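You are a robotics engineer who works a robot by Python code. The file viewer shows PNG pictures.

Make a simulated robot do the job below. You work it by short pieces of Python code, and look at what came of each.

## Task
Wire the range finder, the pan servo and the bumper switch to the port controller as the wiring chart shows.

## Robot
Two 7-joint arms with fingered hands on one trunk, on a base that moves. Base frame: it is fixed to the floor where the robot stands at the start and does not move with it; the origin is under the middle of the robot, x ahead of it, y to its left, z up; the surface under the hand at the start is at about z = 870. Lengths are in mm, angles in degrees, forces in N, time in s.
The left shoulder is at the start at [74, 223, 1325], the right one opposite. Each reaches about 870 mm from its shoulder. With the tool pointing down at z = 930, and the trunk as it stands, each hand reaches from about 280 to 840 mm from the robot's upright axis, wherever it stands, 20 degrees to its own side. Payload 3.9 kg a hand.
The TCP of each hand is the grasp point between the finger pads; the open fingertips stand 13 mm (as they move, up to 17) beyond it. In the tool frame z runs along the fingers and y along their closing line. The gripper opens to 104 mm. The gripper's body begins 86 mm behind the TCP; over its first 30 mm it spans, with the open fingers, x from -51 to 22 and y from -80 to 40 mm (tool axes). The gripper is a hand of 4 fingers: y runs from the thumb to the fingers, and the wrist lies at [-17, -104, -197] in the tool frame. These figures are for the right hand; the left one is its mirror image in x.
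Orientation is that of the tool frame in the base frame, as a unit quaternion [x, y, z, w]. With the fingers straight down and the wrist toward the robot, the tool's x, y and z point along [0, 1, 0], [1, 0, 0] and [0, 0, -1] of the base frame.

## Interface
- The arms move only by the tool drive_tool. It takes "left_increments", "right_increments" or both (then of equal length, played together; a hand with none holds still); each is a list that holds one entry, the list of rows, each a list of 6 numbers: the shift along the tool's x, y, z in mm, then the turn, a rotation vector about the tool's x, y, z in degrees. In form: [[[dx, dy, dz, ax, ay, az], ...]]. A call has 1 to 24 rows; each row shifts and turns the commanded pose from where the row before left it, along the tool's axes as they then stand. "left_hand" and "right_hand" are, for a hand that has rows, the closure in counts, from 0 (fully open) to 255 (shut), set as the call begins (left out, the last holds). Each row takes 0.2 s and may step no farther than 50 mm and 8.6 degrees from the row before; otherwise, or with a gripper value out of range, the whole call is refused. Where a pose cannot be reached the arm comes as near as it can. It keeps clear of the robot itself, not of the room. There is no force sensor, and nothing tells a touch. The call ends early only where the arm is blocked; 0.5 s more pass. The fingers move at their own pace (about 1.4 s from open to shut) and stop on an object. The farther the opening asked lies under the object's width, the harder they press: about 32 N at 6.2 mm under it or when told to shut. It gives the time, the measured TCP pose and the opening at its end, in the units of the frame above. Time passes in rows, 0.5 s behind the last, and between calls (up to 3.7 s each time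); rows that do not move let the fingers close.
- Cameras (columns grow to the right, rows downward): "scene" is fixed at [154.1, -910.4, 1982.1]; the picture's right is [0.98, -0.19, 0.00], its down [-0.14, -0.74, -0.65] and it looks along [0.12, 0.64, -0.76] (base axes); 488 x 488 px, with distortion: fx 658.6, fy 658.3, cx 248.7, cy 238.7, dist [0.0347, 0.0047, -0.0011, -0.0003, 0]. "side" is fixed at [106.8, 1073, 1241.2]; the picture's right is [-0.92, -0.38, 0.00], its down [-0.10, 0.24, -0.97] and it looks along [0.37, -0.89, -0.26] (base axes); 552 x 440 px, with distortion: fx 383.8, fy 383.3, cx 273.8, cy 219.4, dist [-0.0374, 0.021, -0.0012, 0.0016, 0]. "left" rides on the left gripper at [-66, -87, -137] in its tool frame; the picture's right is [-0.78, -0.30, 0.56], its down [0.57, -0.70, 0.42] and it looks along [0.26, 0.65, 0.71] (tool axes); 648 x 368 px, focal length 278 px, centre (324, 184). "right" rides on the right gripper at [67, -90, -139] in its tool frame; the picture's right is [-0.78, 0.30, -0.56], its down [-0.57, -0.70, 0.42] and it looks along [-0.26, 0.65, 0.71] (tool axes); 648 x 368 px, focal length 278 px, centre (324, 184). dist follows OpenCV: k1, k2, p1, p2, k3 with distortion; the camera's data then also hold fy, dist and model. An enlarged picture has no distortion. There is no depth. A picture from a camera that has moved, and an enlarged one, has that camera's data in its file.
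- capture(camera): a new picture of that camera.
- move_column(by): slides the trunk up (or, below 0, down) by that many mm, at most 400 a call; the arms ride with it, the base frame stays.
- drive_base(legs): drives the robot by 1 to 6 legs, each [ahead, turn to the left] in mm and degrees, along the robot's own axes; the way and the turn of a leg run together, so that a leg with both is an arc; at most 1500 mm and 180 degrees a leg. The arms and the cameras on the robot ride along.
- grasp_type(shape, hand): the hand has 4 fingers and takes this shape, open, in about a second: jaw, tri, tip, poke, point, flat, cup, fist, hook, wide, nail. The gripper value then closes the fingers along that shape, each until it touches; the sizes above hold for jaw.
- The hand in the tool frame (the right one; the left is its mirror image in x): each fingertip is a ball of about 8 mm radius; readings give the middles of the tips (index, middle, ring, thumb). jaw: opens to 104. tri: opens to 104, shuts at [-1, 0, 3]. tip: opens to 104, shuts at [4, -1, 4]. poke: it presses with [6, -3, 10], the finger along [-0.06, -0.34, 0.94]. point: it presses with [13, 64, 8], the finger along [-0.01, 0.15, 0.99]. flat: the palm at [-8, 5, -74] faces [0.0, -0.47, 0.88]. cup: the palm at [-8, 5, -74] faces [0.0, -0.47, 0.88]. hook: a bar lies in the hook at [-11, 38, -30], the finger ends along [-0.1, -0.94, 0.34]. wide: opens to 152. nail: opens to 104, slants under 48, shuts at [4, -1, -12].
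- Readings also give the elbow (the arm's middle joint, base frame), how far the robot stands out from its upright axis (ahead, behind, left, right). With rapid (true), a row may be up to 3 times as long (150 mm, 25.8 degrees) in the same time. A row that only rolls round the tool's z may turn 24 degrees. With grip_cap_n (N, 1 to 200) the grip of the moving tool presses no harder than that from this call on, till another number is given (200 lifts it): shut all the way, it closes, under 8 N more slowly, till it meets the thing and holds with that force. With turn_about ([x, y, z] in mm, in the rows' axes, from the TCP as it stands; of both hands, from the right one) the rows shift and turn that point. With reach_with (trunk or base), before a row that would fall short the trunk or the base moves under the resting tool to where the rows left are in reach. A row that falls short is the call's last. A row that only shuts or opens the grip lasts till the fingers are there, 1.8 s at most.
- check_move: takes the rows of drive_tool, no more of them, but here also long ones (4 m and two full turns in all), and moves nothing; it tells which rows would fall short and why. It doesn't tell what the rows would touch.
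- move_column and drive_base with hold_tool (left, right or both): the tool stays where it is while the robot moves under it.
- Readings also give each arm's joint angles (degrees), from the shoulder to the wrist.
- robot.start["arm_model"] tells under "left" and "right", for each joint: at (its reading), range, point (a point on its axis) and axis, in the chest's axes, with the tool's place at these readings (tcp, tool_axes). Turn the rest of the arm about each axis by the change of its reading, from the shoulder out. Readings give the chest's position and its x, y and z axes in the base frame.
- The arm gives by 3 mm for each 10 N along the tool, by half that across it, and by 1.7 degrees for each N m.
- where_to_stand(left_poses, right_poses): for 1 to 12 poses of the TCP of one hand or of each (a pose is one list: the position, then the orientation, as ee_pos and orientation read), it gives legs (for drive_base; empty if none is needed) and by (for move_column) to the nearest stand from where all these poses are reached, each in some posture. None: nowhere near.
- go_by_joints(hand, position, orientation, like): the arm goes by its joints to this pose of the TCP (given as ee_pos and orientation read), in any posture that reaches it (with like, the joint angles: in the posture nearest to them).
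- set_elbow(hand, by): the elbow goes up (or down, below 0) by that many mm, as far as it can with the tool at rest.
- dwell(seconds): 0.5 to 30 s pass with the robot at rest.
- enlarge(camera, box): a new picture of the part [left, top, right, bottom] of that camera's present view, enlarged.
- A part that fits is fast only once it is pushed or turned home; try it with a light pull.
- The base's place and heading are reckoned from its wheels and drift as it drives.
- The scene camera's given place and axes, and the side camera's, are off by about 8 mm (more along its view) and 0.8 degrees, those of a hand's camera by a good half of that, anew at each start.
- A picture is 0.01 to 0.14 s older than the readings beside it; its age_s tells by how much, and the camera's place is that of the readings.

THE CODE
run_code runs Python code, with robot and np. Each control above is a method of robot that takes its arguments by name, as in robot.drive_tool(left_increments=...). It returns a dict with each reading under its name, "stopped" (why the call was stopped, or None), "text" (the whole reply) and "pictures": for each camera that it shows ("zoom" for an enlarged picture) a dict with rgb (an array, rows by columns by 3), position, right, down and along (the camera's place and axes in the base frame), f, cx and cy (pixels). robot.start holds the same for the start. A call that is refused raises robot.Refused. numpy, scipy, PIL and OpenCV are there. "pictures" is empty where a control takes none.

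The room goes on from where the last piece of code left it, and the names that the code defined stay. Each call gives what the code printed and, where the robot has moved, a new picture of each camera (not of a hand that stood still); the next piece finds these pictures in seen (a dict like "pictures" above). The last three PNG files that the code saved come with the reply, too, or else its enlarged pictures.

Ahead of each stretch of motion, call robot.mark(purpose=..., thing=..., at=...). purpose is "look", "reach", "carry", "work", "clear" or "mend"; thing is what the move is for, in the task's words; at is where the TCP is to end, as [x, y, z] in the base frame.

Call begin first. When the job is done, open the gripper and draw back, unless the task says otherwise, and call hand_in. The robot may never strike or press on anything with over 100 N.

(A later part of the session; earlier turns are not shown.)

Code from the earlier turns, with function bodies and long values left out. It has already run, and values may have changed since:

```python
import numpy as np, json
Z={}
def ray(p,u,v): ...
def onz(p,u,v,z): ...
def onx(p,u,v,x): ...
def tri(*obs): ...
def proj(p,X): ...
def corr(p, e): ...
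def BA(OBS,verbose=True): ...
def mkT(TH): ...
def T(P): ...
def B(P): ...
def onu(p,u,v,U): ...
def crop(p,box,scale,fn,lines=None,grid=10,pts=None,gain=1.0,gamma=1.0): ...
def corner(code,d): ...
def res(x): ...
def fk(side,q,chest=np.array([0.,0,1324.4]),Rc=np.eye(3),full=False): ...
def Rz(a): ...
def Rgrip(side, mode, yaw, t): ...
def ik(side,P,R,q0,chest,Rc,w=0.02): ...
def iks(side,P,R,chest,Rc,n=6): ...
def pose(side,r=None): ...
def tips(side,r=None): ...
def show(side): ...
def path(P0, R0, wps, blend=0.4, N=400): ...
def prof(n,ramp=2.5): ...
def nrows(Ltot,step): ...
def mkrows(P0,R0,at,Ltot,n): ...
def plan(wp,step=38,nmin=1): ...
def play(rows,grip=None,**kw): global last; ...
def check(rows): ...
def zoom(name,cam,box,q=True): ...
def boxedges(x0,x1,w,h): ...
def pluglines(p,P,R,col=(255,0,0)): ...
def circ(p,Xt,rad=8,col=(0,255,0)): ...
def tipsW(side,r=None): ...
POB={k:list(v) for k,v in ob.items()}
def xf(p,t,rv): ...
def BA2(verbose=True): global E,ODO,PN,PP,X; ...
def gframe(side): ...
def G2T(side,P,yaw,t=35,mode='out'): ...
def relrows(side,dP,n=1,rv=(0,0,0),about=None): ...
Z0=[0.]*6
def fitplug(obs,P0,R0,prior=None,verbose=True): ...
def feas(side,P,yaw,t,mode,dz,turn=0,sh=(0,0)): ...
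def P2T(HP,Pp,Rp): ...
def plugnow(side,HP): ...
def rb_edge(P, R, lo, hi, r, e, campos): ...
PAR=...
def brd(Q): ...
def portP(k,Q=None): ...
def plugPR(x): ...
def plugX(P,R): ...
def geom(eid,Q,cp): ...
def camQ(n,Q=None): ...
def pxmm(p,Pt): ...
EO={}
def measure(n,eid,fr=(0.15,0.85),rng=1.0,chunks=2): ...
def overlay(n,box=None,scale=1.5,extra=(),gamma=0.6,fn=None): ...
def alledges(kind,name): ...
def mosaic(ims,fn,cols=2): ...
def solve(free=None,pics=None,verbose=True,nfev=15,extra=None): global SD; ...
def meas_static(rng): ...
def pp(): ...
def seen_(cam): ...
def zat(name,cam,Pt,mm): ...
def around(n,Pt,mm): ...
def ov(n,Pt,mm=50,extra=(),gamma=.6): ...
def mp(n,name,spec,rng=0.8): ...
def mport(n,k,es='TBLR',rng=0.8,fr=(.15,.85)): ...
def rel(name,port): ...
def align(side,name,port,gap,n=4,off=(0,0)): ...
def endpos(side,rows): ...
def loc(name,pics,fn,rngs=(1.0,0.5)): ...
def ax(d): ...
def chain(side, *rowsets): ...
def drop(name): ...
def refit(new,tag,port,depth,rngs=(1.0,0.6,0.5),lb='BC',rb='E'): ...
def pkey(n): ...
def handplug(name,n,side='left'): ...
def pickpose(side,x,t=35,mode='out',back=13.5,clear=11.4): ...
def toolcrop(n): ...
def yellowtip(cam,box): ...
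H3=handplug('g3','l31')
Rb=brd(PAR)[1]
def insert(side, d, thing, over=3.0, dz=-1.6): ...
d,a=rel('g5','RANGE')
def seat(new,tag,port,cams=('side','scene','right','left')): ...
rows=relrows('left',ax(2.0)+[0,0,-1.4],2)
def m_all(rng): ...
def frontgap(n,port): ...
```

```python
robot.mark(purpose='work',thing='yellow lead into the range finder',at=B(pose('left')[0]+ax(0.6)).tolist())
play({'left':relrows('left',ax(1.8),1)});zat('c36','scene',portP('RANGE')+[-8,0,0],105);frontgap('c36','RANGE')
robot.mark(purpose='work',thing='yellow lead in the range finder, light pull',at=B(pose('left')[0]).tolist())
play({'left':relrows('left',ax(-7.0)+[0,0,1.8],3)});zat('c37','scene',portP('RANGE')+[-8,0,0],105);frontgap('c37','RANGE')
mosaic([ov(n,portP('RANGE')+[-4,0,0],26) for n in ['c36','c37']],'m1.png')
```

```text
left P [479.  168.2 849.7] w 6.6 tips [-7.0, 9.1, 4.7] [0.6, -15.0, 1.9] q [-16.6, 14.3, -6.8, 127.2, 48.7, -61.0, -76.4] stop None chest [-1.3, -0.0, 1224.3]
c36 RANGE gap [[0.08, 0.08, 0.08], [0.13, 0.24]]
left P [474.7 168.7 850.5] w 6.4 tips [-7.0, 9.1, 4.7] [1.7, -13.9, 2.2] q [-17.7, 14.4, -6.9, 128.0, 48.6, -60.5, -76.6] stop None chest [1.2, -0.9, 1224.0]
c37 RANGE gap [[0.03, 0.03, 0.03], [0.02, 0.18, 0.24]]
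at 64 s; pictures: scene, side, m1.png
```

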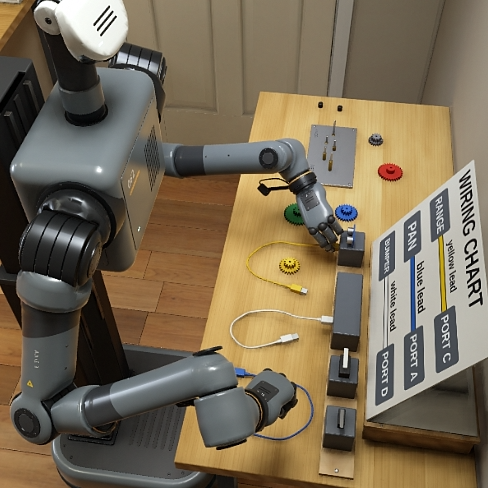

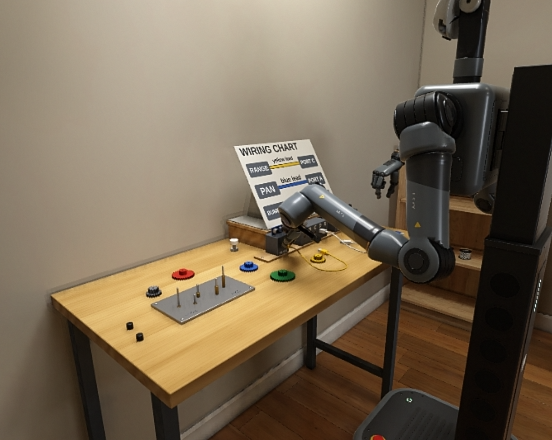

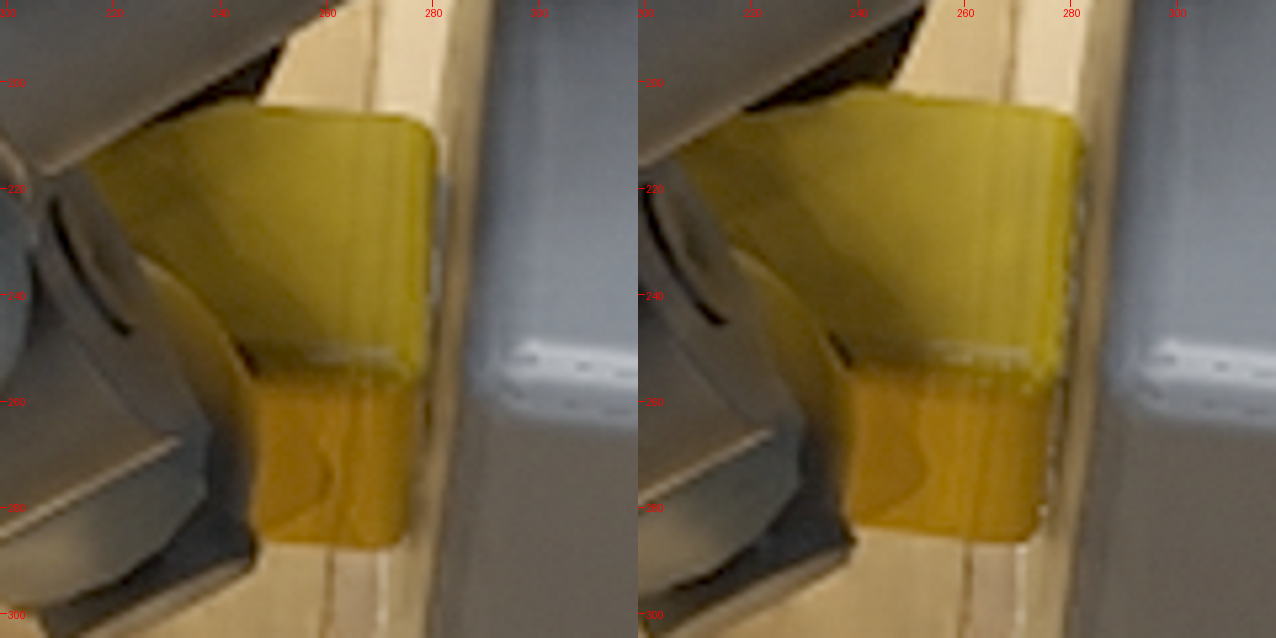

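```python
c=np.array([425,55,806.])
zat('c38','scene',c,105);zat('l38','left',c,70);zat('r38','right',c,80);zat('s38','side',c,80)
mosaic([ov(n,c,65) for n in ['c38','l38','r38','s38']],'m1.png')
```

```text
at 64 s; pictures: m1.png
```

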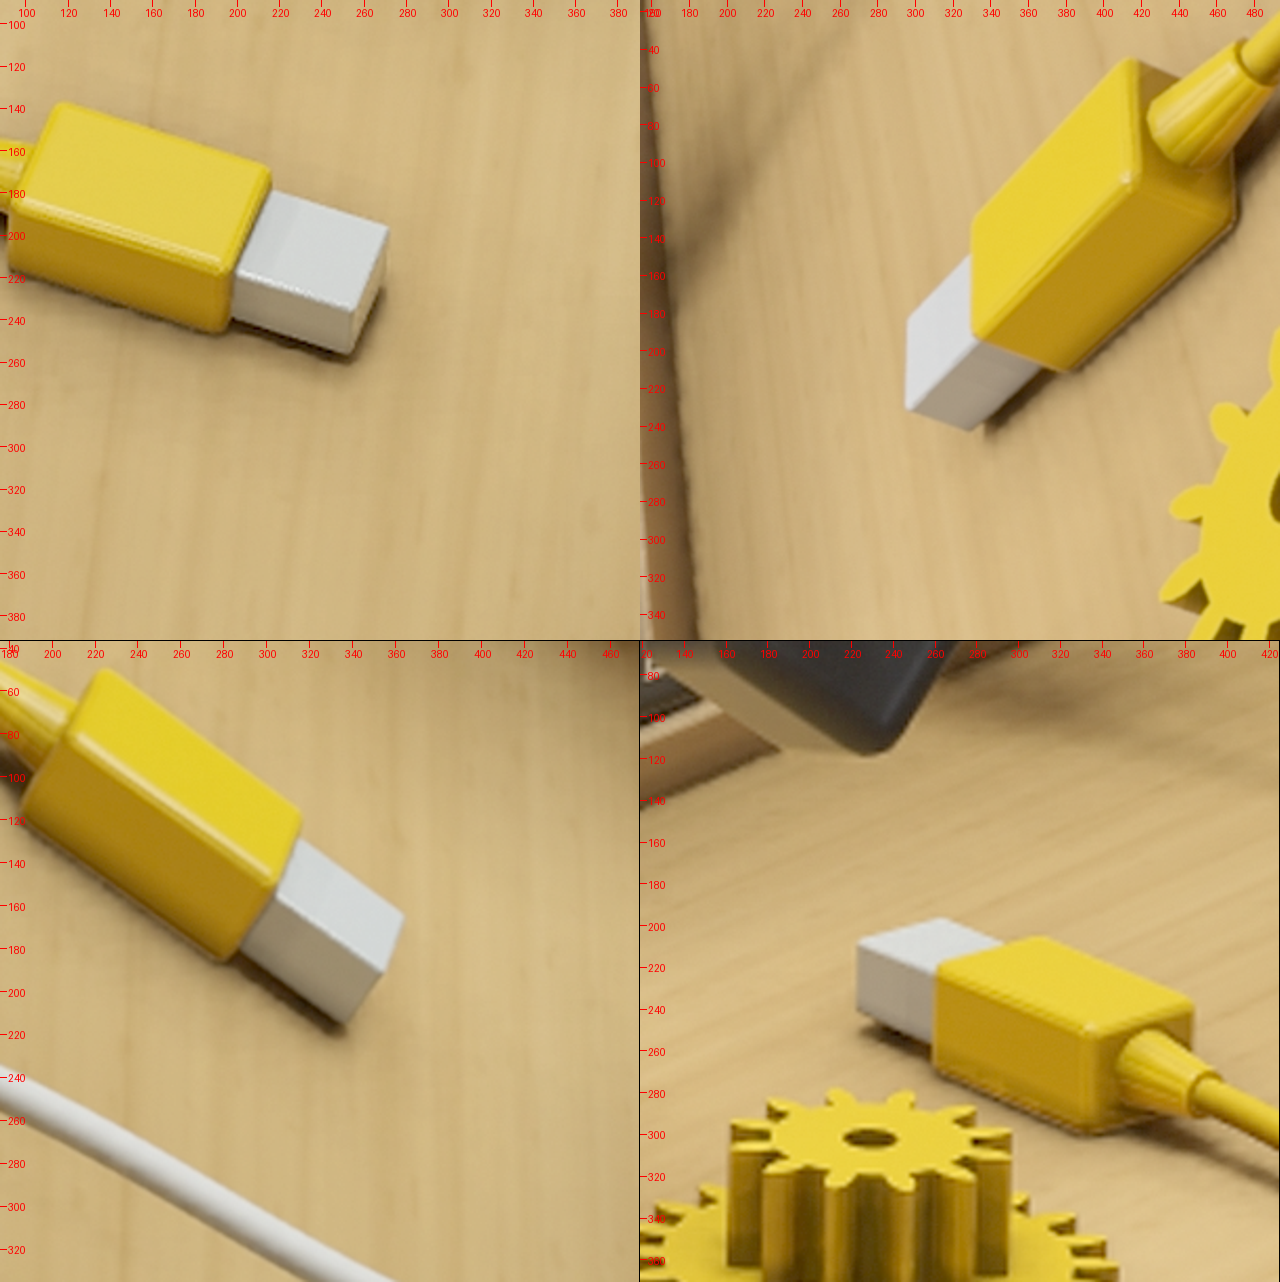

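```python
POB['y3']=[('c38','nFLT',271,196),('c38','nFRT',253,235),('c38','nFRB',252,257),('c38','bRLT',116,135),('l38','nFLT',295,230),('l38','nFLB',329,243),('l38','nFRT',296,184),('l38','bRRT',415,43),('s38','nFLT',222,209),('s38','nFRT',263,196),('s38','bRLB',331,301),('s38','bRRT',384,235),('r38','nFLT',364,165),('r38','nFRB',336,215),('r38','bRLT',224,48)]
PAR['Py3']=np.array([418,57,806,-12,0,0.]);ps={'c38','l38','r38','s38'}
for n in ('l38','r38'): PAR[('N',pkey(n))]=np.zeros(6)
solve(['Py3',('N',pkey('l38')),('N',pkey('r38'))],pics=ps);del POB['y3']
def m_all(rng):
    mp('c38','y3','nLT nRT nFT bLT bKT:.02,.25',rng);mp('l38','y3','nFT nFL nRT:.4,.9 bRT bFT bFL',rng);mp('s38','y3','nFL nFT nRT:.5,.9 bRT bKB bKR:.1,.4',rng);mp('r38','y3','nFT nFR nLT bLT',rng)
loc('y3',ps,m_all,(0.7,0.5));print(PAR['Py3'])
y=PAR['Py3'].copy();y[2]=805.9
P,R=pose('left');pin=y[:3]+Rz(y[3])@[-14.5,0,5]
hov=G2T('left',pin+[0,0,22],y[3])
wp=[(P+[-24,0,36],R),G2T('left',(425,95,880),-8,35),G2T('left',pin+[0,0,50],y[3]),hov]
check(plan({'left':wp},step=30))
```

```text
med res 0.47 n 30 outliers []
med res 0.5 n 42 outliers [(('l38', ('body', 'y3', 'FL')), [-0.0, 3.4]), (('s38', ('body', 'y3', 'KB')), [2.2, -3.8]), (('s38', ('body', 'y3', 'KR')), [-4.2, 1.3])]
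sd [0.06, 0.06, 0.05, 0.21, 0.15, 0.81]
[417.2  62.6 805.9 -14.   -0.9  -0.2]
9 rows: every row is in reach
left fingertips at the last pose, as now bent (base frame): [[398.0, -81.0, 831.0], [387.0, -53.0, 889.0], [400.0, -53.0, 905.0], [412.0, -60.0, 834.0]]
at 64 s; pictures: scene, side
```

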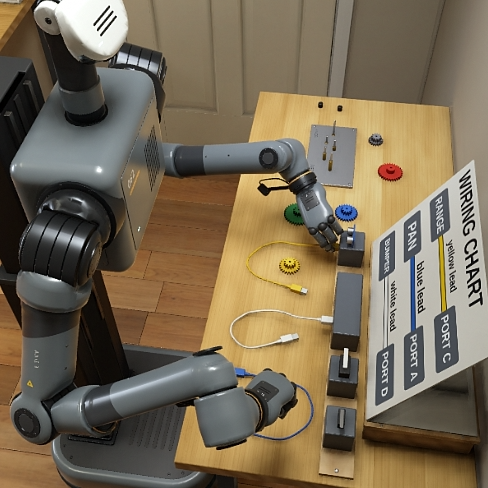

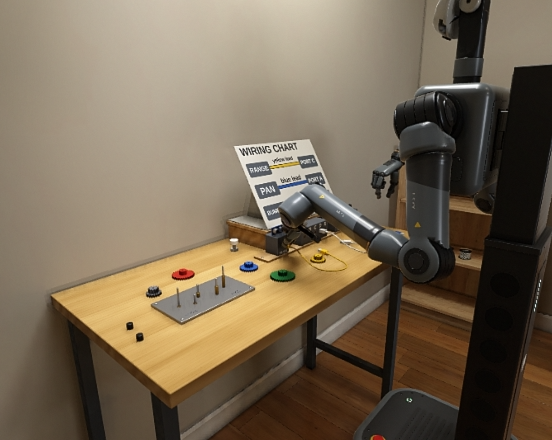

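```python
robot.mark(purpose='clear',thing='yellow lead in the range finder',at=B(wp[0][0]).tolist())
play({'left':[Z0]*2},grip={'left':192})
tg=pickpose('left',y,back=14.5,clear=10.2);P,R=pose('left')
wp=[(P+[-24,0,36],R),G2T('left',(425,95,880),-8,35),(tg[0]+[0,0,45],tg[1]),(tg[0]+[0,0,5],tg[1])]
robot.mark(purpose='reach',thing='yellow lead, other plug',at=B(tg[0]).tolist())
play(plan({'left':wp},step=28));print(tg[0],tipsW('left')[[0,3]])
c=y[:3];zat('l39','left',c-[12,0,0],60);zat('s39','side',c,80);ex=alledges('nose','y3')+alledges('body','y3')
mosaic([ov(n,c-[10,-3,0],60,extra=ex) for n in ['l39','s39']],'m1.png')
```

```text
left P [474.3 168.9 849.5] w 26.6 tips [-9.3, 20.4, 3.8] [-0.1, -22.9, 1.9] q [-17.7, 14.4, -6.9, 128.1, 48.6, -60.6, -76.6] stop None chest [1.0, -0.0, 1224.4]
tips at pick [[399.   43.9 811.8]
 [405.8  87.6 810.1]]
left P [406.3  66.  822.1] w 26.6 tips [-9.3, 20.4, 3.8] [-0.1, -22.9, 1.9] q [-23.5, 15.7, -24.1, 131.0, 41.0, -57.6, -82.7] stop None chest [0.9, -0.0, 1224.0]
[404.7  65.5 816.1] [[400.6  44.5 817.6]
 [407.4  88.2 816.3]]
at 69 s; pictures: scene, left, side, m1.png
```

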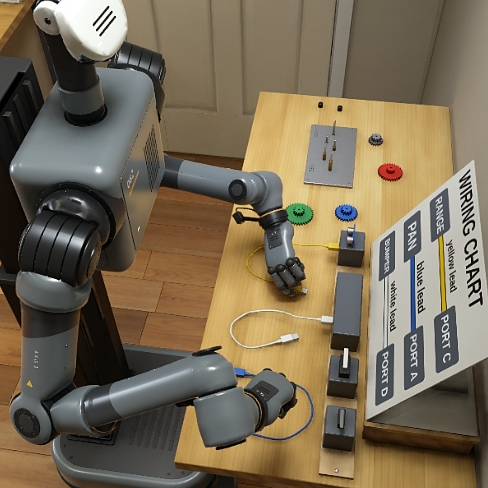

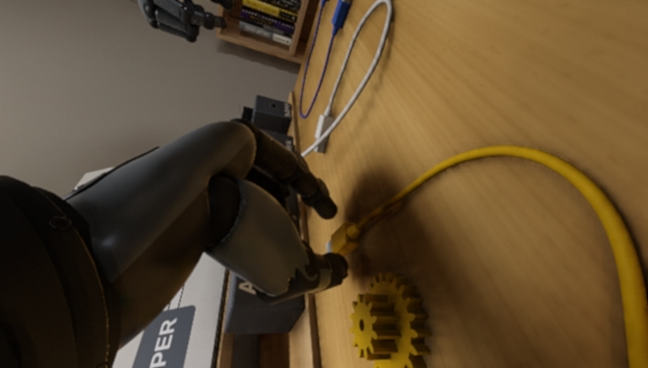

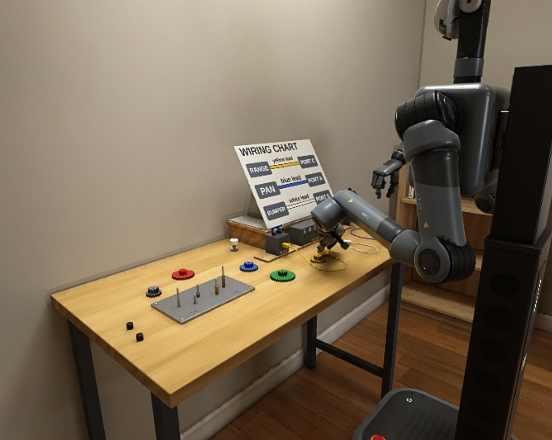

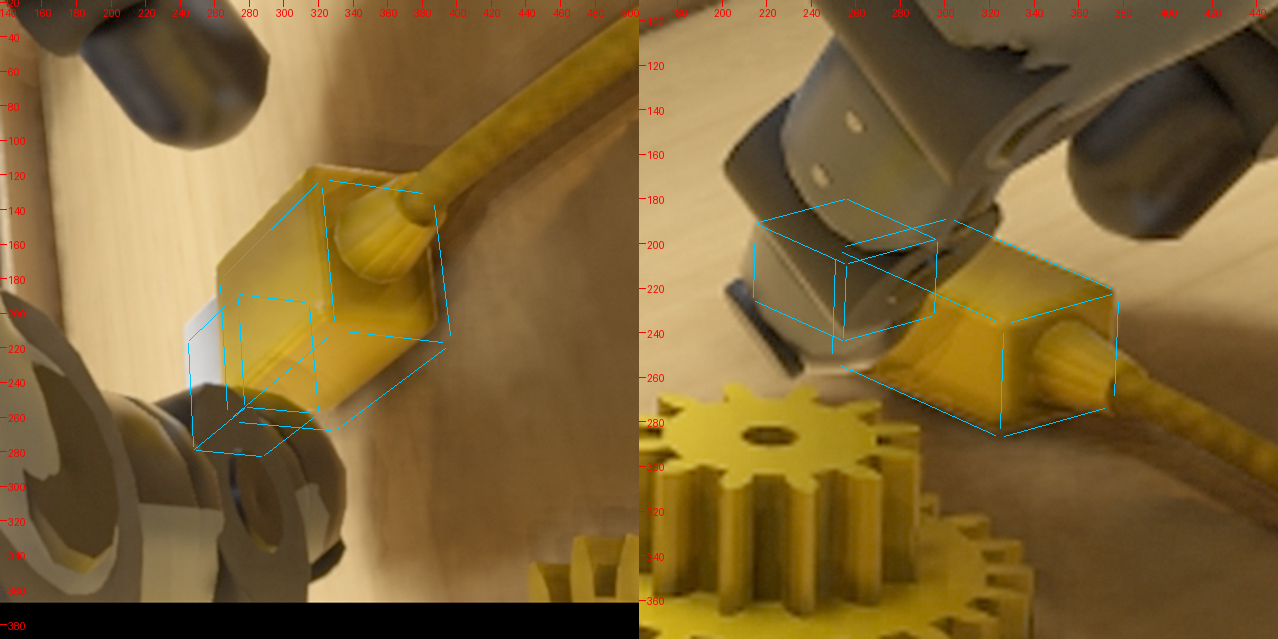

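```python
robot.mark(purpose='reach',thing='yellow lead, other plug',at=B(tg[0]).tolist())
play({'left':relrows('left',[-1.5,-1.0,-5.4],2)});print(tipsW('left')[[0,3]])
play({'left':[Z0]*3},grip={'left':255},grip_cap_n=20);print(tipsW('left')[[0,3]])
Hn=H3;goal=P2T(Hn,portP('C')+ax(-PAR['pd'][0]-24)+[0,1,1],Rb);P,R=pose('left')
wp=[(P+[0,0,26],R),P2T(Hn,portP('C')+[-48,6,4],Rb),goal]
rows=plan({'left':wp},step=22);check(rows)
zat('l40','left',c-[12,0,0],50);zat('s40','side',c,80)
mosaic([ov(n,c-[10,-3,0],50,extra=ex) for n in ['l40','s40']],'m1.png')
```

```text
left P [403.5  64.8 816.7] w 26.8 tips [-9.3, 20.4, 3.8] [1.4, -21.6, 2.5] q [-23.9, 15.8, -24.3, 130.4, 41.1, -56.7, -83.3] stop None chest [0.8, -0.0, 1224.0]
[[397.7  43.2 812.2]
 [406.1  85.8 811.5]]
left P [403.6  64.7 816.3] w 9.4 tips [-7.9, 11.0, 3.6] [0.8, -13.3, 2.5] q [-23.8, 15.8, -24.3, 130.4, 41.2, -56.7, -83.3] stop None chest [1.0, -0.0, 1224.0]
[[399.   52.6 811.1]
 [405.7  77.5 812.3]]
8 rows: every row is in reach
left fingertips at the last pose, as now bent (base frame): [[408.0, -158.0, 846.0], [396.0, -130.0, 901.0], [409.0, -125.0, 917.0], [418.0, -135.0, 847.0]]
at 71 s; pictures: scene, left, side, m1.png
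```

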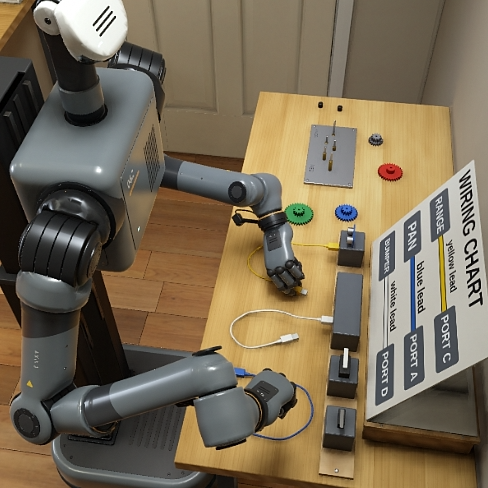

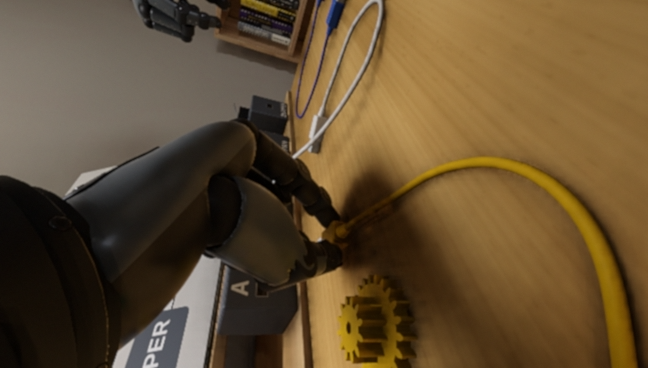

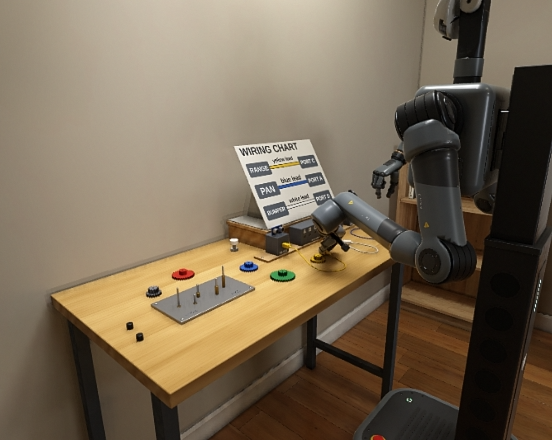

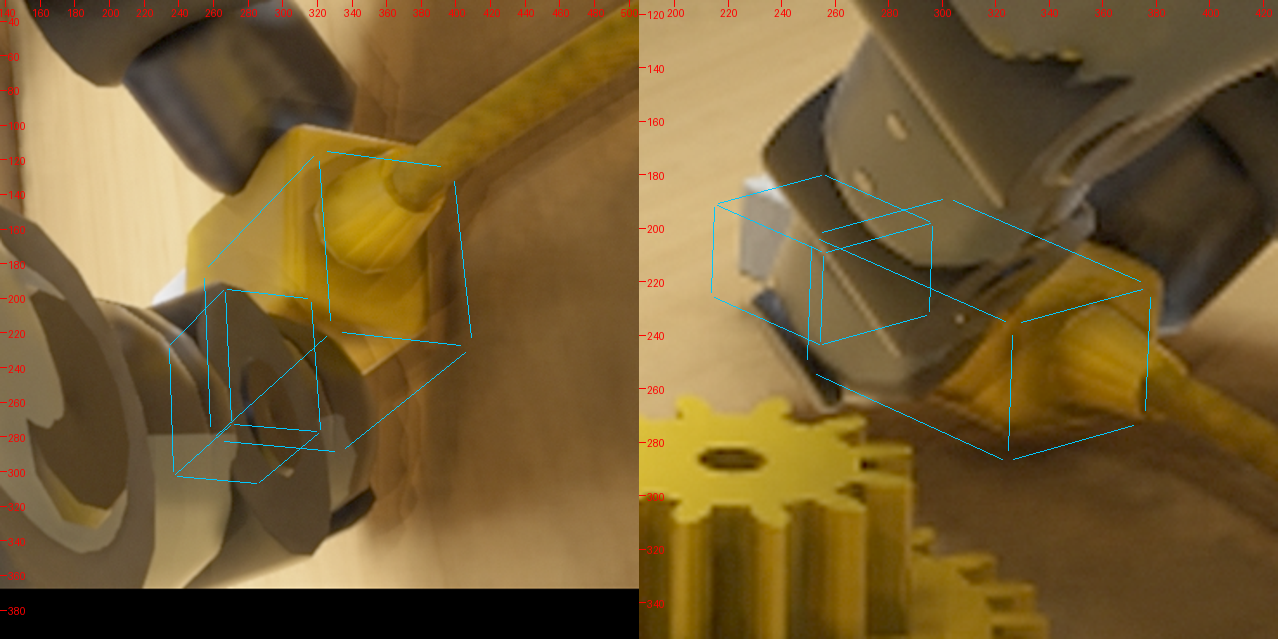

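```python
Hn=handplug('h2','l13');Hn=(Hn[0]+Hn[1][:,0]*3.3+Hn[1][:,2]*0.7,Hn[1])
goal=P2T(Hn,portP('C')+ax(-PAR['pd'][0]-12)+[0,1.5,0.5],Rb);P,R=pose('left')
wp=[(P+[0,0,28],R),P2T(Hn,portP('C')+[-40,8,5],Rb),goal]
rows=plan({'left':wp},step=20)
robot.mark(purpose='carry',thing='yellow lead to port C',at=B(goal[0]).tolist())
play(rows);print(goal[0])
Pp,Rp=plugnow('left',Hn);PAR['Pk1']=plugX(Pp,Rp);c=portP('C')+[-12,0,0]
zat('s41','side',c,75);zat('c41','scene',c,110);zat('l41','left',c-[18,0,0],50);zat('r41','right',c,90)
ex=alledges('nose','k1')+alledges('body','k1')+alledges('port','C')
mosaic([ov(n,c-[8,0,0],60,extra=ex) for n in ['s41','c41','r41','l41']],'m1.png')
```

```text
left P [452.3   0.2 849.4] w 9.4 tips [-7.9, 11.0, 3.6] [0.8, -13.3, 2.5] q [-13.4, 12.7, -38.8, 124.3, 10.9, -48.8, -48.0] stop None chest [1.0, -0.1, 1224.6]
[450.9   1.1 848.5]
at 74 s; pictures: scene, left, side, m1.png
```

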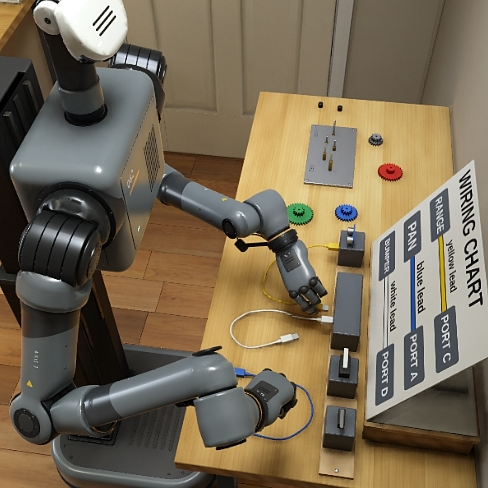

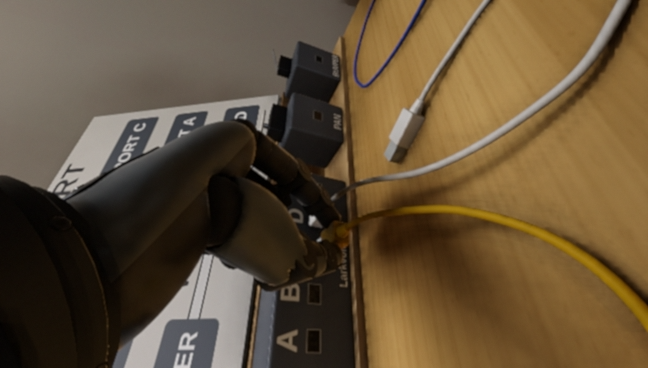

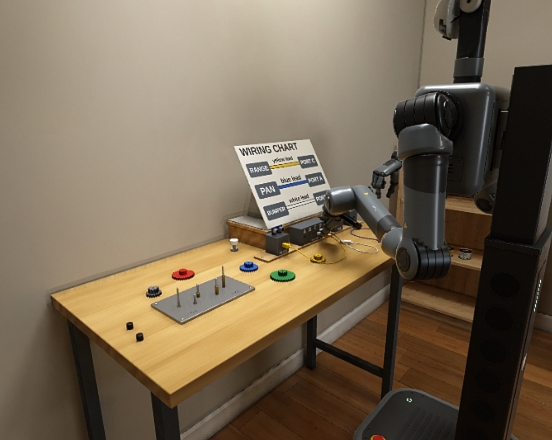

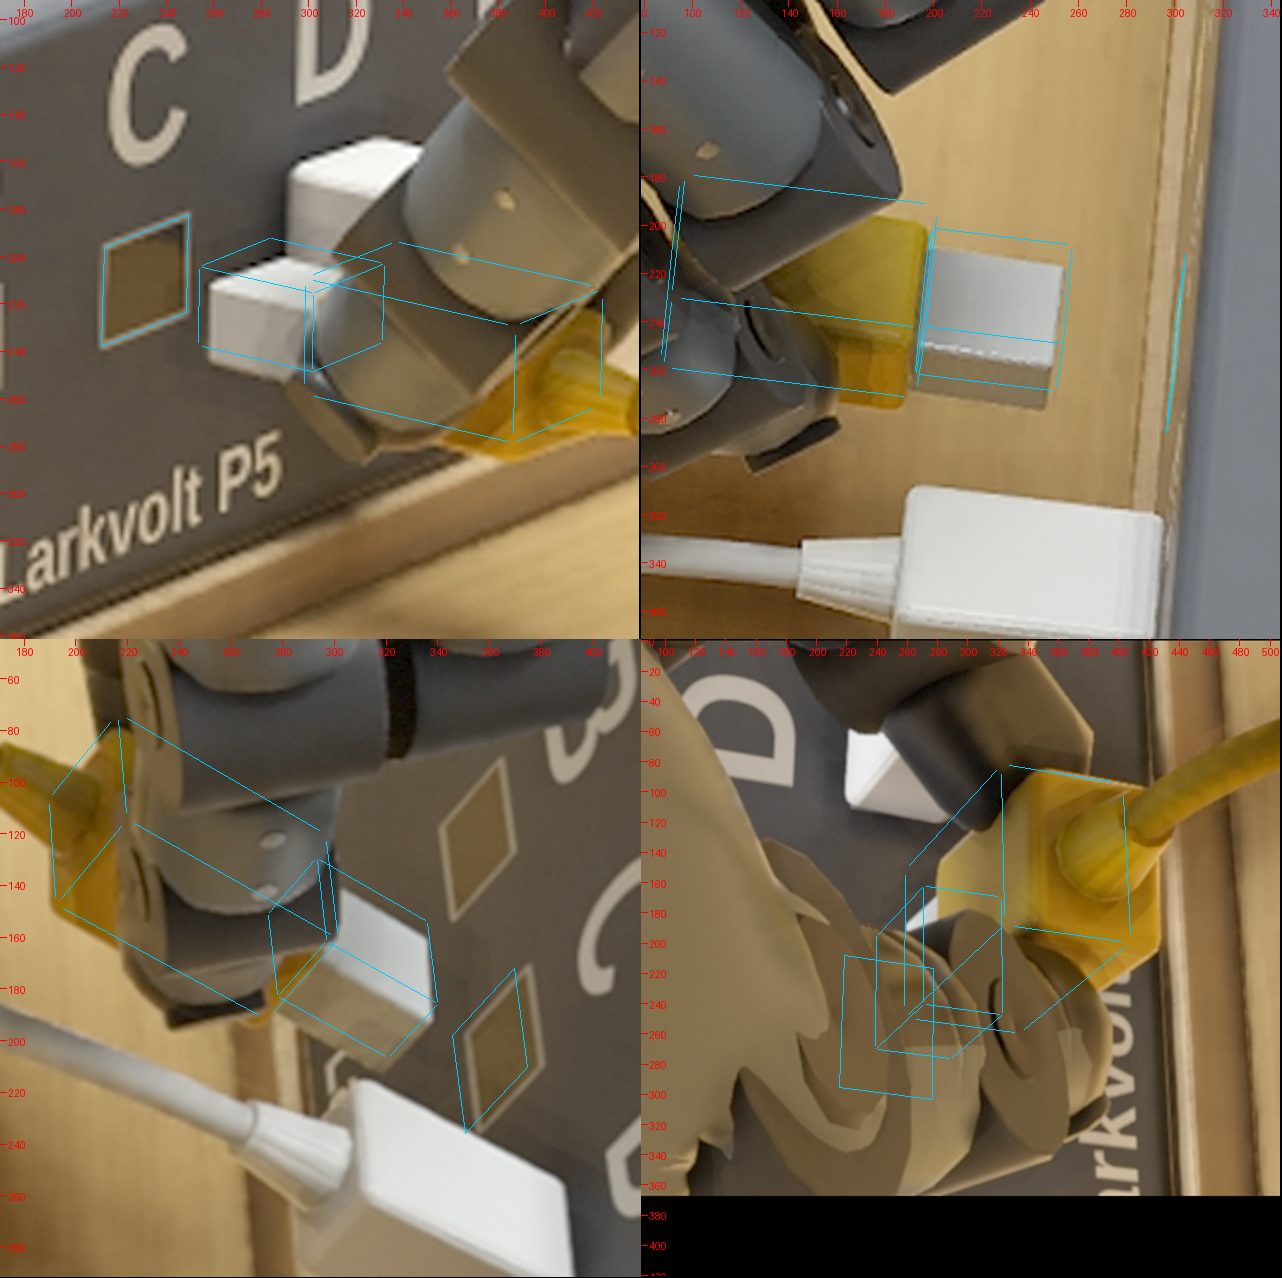

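```python
PAR['Pk1']=PAR['Pk1']+[-0.6,-0.7,-2.1,-0.5,0,0]
def anchor(n,ports,rng=2.0,es='TBLR'):
    if ('N',pkey(n)) not in PAR: PAR[('N',pkey(n))]=np.zeros(6)
    for g in (rng,0.8):
        for k in ports: mport(n,k,es,rng=g)
        solve([('N',pkey(n))],pics={n},verbose=False)
anchor('r41','BC');zoom('l41b','left',[280,270,350,368]);anchor('l41b','AB',1.5)
def specL(tag,nm,port,es='TBL'):
    def f(rng):
        mp('s'+tag,nm,'nFL nFT nLT:.55,.95 nLB:.55,.95 bLB:.05,.3',rng);mport('s'+tag,port,es,rng)
        mp('c'+tag,nm,'nFT nFR nLT nRT nRB bRB:.75,.95 bLT:.75,.95',rng)
        mp('r'+tag,nm,'nFT nFR nRB:.5,.95 nRT:.5,.95',rng)
        mp('l'+tag,nm,'bKR:.1,.5 bKB:.6,.95 bLB:.05,.35 bRT:.75,.98 bFT:.05,.3',rng)
    return f
loc('k1',{'s41','c41','r41','l41'},specL('41','k1','C'),(1.3,0.8,0.5));rel('k1','C')
H=handplug('k1','l41');print((tips('left')[[0,3]]-H[0])@H[1])
mosaic([ov(n,c-[8,0,0],60) for n in ['s41','c41','r41','l41']],'m1.png')
```

```text
med res 0.37 n 80 outliers [(('c41', ('body', 'k1', 'LT')), [-4.2, 1.8]), (('s41', ('body', 'k1', 'LB')), [2.3, 4.3])]
sd [0.04, 0.05, 0.05, 0.24, 0.21, 0.58]
tip-port [-11.23, -0.43, -0.73] ypr [-2.0, 0.28, 1.54]
[[-12.5 -12.3   6. ]
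 [-13.5  13.5   5.5]]
at 74 s; pictures: m1.png
```

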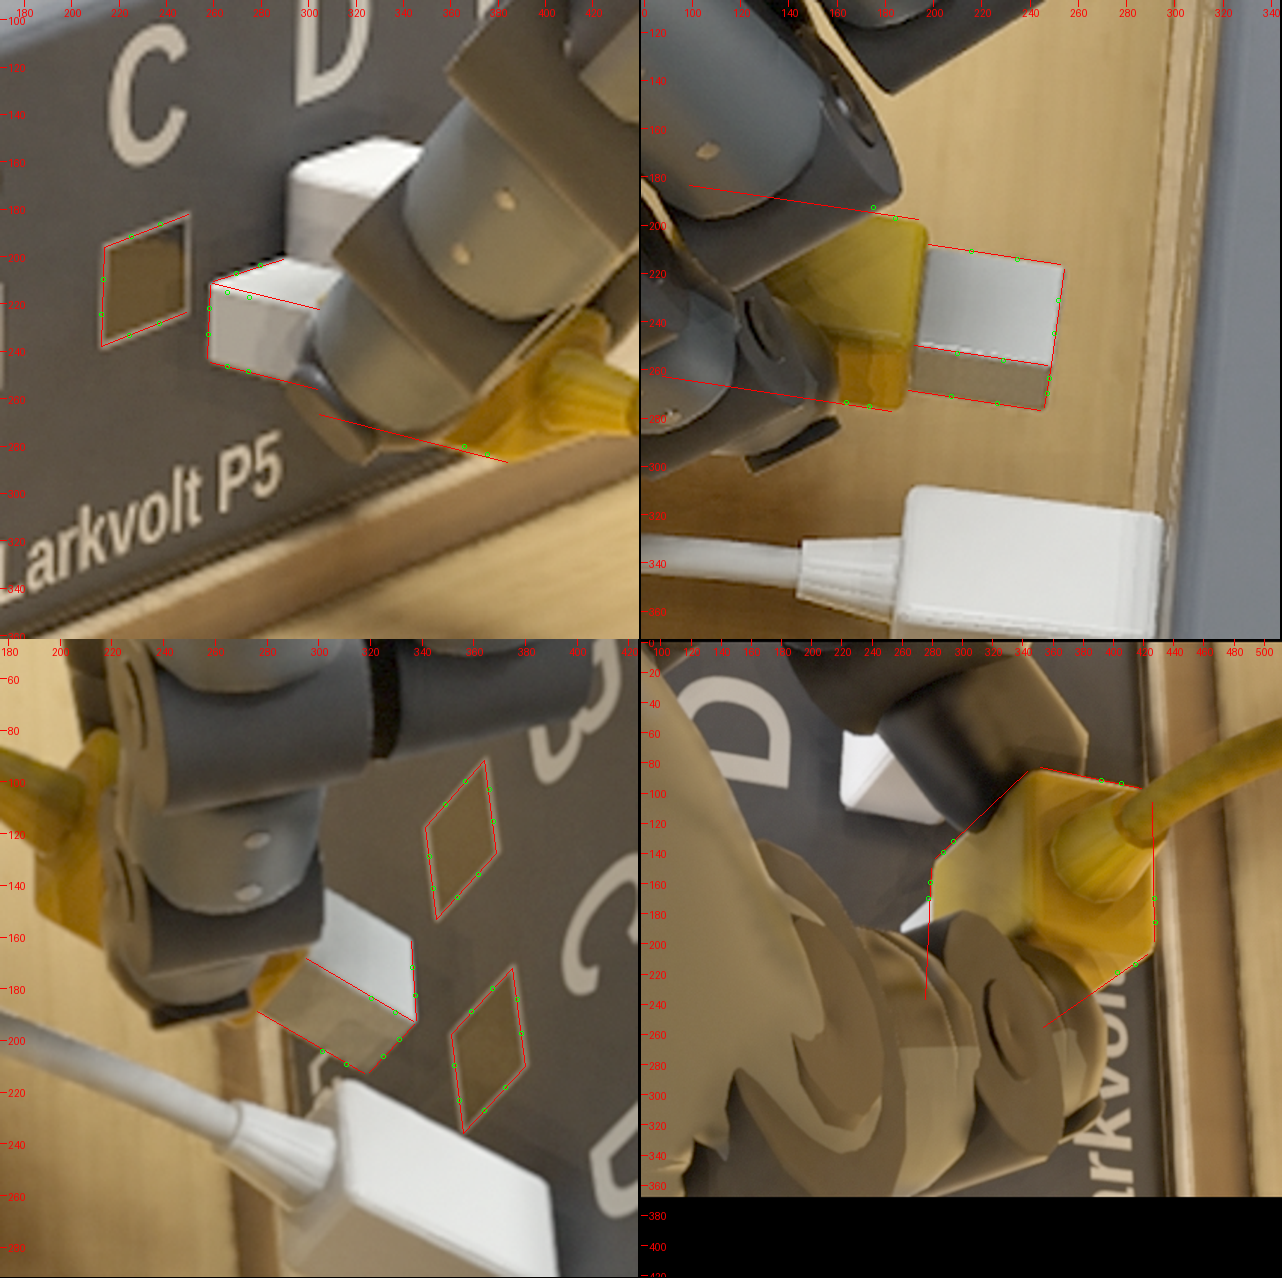

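```python
mosaic([crop(Z['c41'],(80,240,200,340),5,'',grid=10,gamma=.45),crop(Z['r41'],(200,130,320,230),5,'',grid=10,gamma=.45)],'m1.png')
Pk,Rk=plugPR(PAR['Pk1'])
for a,b in [((125,302),(236,196)),((160,284),(272,190)),((123,296),(234,189))]:
    Xn,e=tri((camQ('c41'),*a),(camQ('r41'),*b));print(Rk.T@(T(Xn)-Pk),e)
```

```text
[-13.3 -18.3  -2.1] [0.1 0.1]
[ -6.  -15.    2.1] [0.2 0.2]
[-14.  -16.9  -1.8] [0.1 0.1]
at 74 s; pictures: m1.png
```

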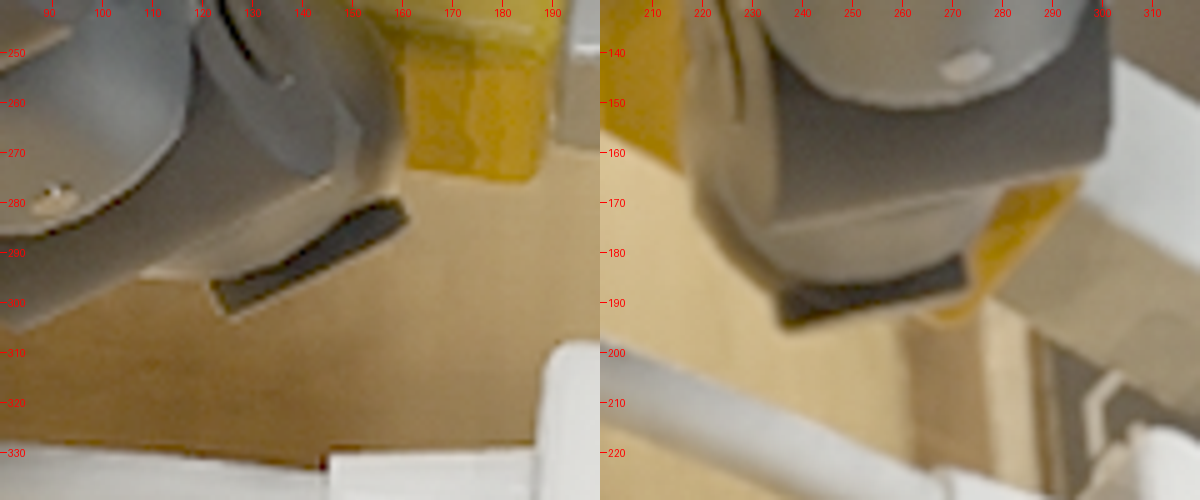

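```python
rows,pred=align('left','k1','C',2.0,n=3)
robot.mark(purpose='carry',thing='yellow lead to port C',at=endpos('left',rows))
play({'left':rows})
PAR['Pk2']=pred.copy();c=portP('C')+[-6,0,0]
zat('s42','side',c,70);zat('c42','scene',c,105);zat('l42','left',c-[18,0,0],50);zat('r42','right',c,90)
anchor('r42','B');mport('r42','C','T');zoom('l42b','left',[280,270,350,368]);anchor('l42b','AB',1.5)
loc('k2',{'s42','c42','r42','l42'},specL('42','k2','C','TL'),(1.0,0.7,0.5));d,a=rel('k2','C')
mosaic([ov(n,c-[6,0,0],50) for n in ['s42','c42','r42','l42']],'m1.png')
```

```text
left P [460.9   0.6 849.1] w 9.4 tips [-7.9, 11.0, 3.6] [0.8, -13.3, 2.5] q [-12.0, 13.6, -39.3, 122.8, 9.3, -46.1, -43.8] stop None chest [-0.2, -1.6, 1224.2]
med res 0.47 n 70 outliers [(('l42', ('body', 'k2', 'KB')), [0.1, -4.4]), (('l42', ('body', 'k2', 'LB')), [0.8, -3.2])]
sd [0.04, 0.05, 0.04, 0.24, 0.18, 0.59]
tip-port [-0.98, 0.23, -0.74] ypr [0.55, 0.28, 0.54]
at 75 s; pictures: scene, left, side, m1.png
```

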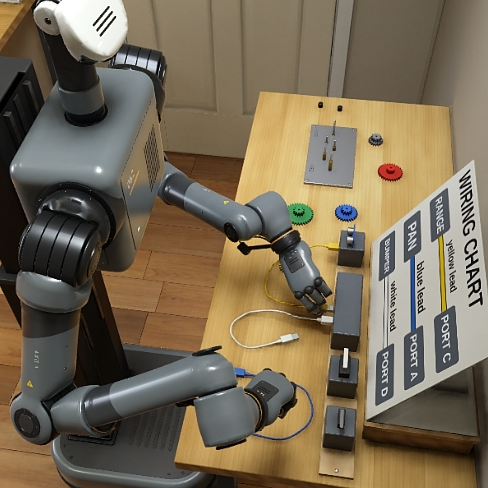

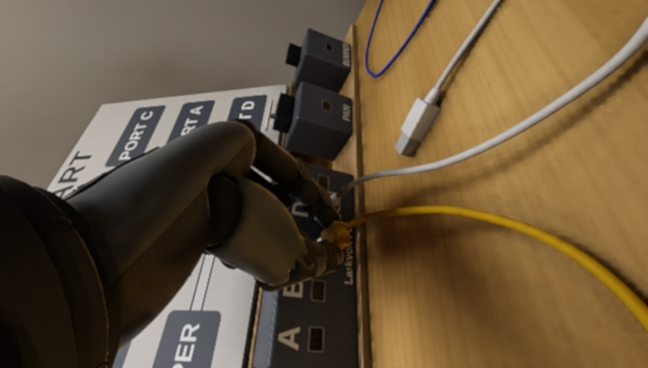

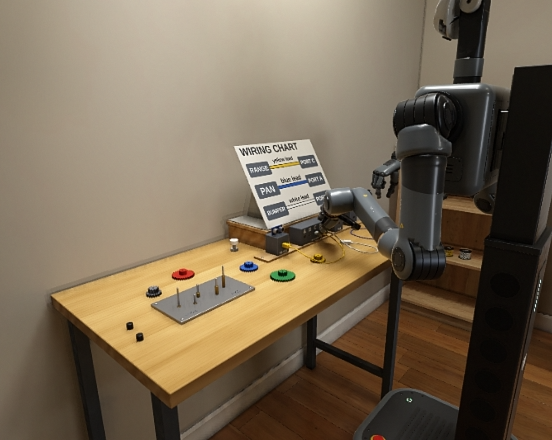

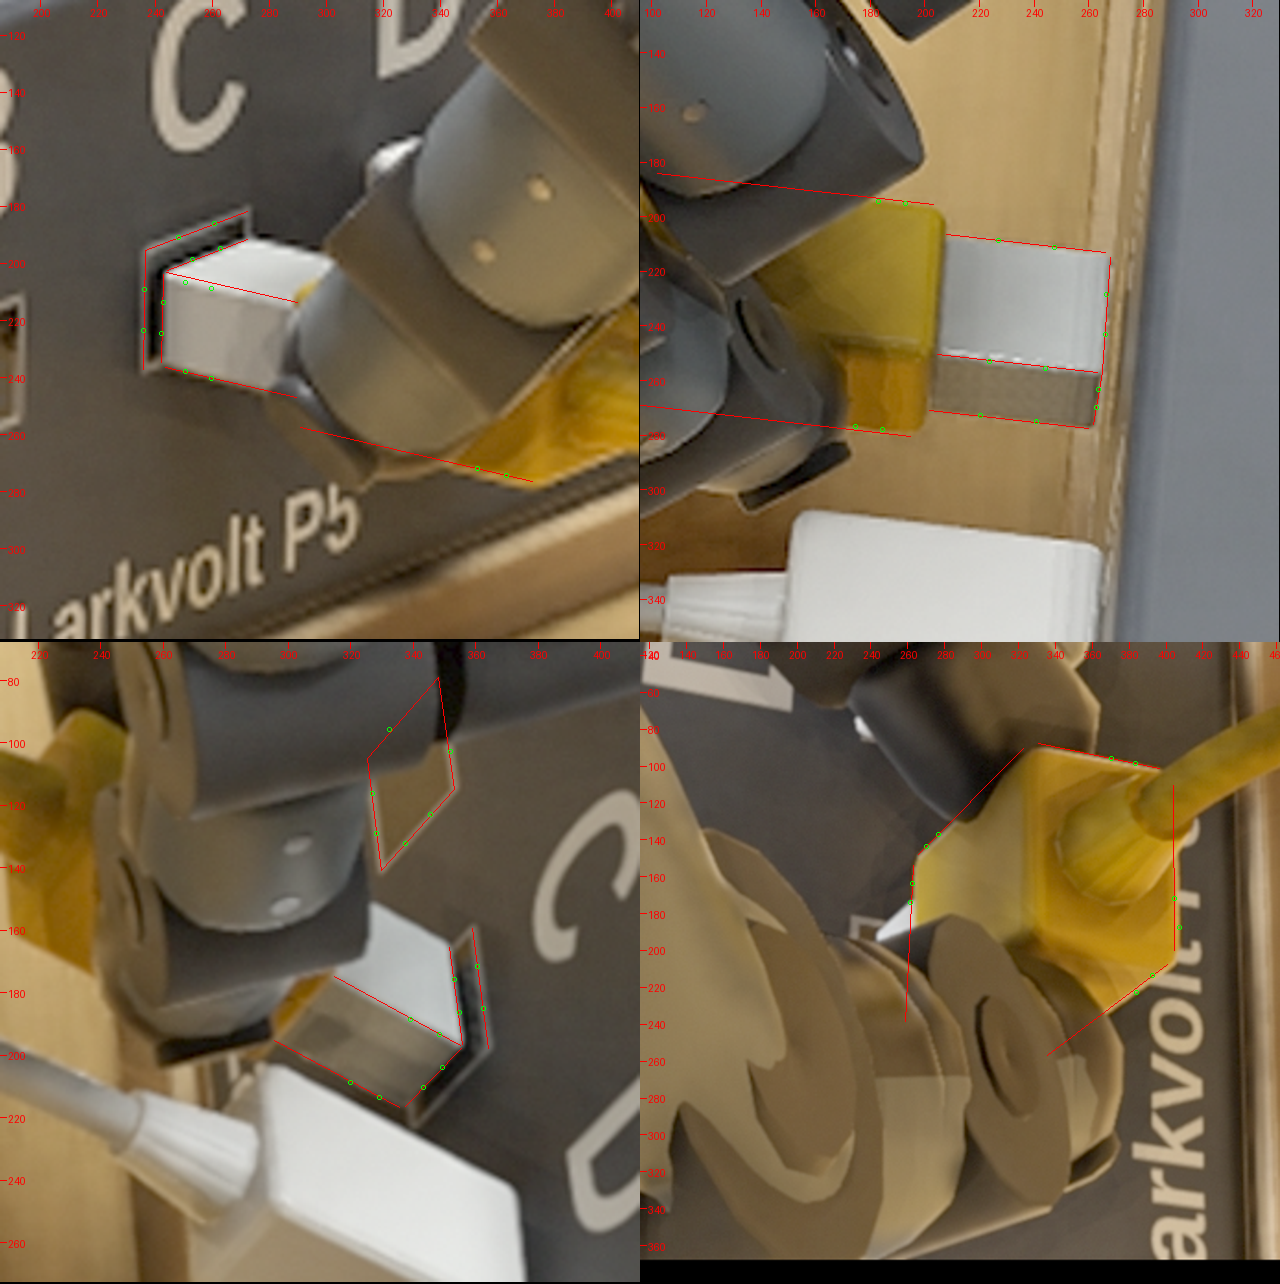

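```python
def insert(side,d,thing,over=5.5,dz=-2.4):
    Rb=brd(PAR)[1];P0=pose(side)[0];g=-d[0];f=max(g-1.0,0)
    rows=chain(side,[],(Rb@[f,-d[1],-d[2]],1),(Rb@[g-f+2.5,0,0],2),(Rb@[5.5,0,dz*0.5],2))
    robot.mark(purpose='work',thing=thing,at=B(P0+ax(g+12.8)).tolist())
    play({side:rows});lag=g+8.0-(Rb.T@(pose(side)[0]-P0))[0];print('lag',lag)
    if lag>4.5: return False
    play({side:chain(side,[],(Rb@[4.8+over,0,dz*0.5],4))},grip_cap_n=24);mv=Rb.T@(pose(side)[0]-P0);print('depth by hand',mv[0]-g,mv)
    return True
insert('left',d,'yellow lead into port C')
seat('k3','43','C');frontgap('c43','C')
```

```text
left P [469.3   0.5 849.3] w 10.7 tips [-7.9, 11.0, 3.6] [0.8, -13.3, 2.5] q [-10.4, 13.5, -38.8, 121.7, 10.2, -46.4, -43.7] stop None chest [-0.1, 0.4, 1224.0]
lag 0.5946335254570023
left P [477.    0.2 849.3] w 10.2 tips [-8.3, 10.3, 3.3] [1.1, -13.3, 1.6] q [-8.7, 13.4, -38.1, 120.4, 11.3, -46.5, -43.5] stop None chest [-2.7, 0.6, 1224.2]
depth by hand 15.161766960642227 [16.1 -0.3  0.2]
c43 C gap [[-0.03, 0.77, 0.77], [-0.04, 0.07, 0.02]]
at 77 s; pictures: scene, left, side, m1.png
```

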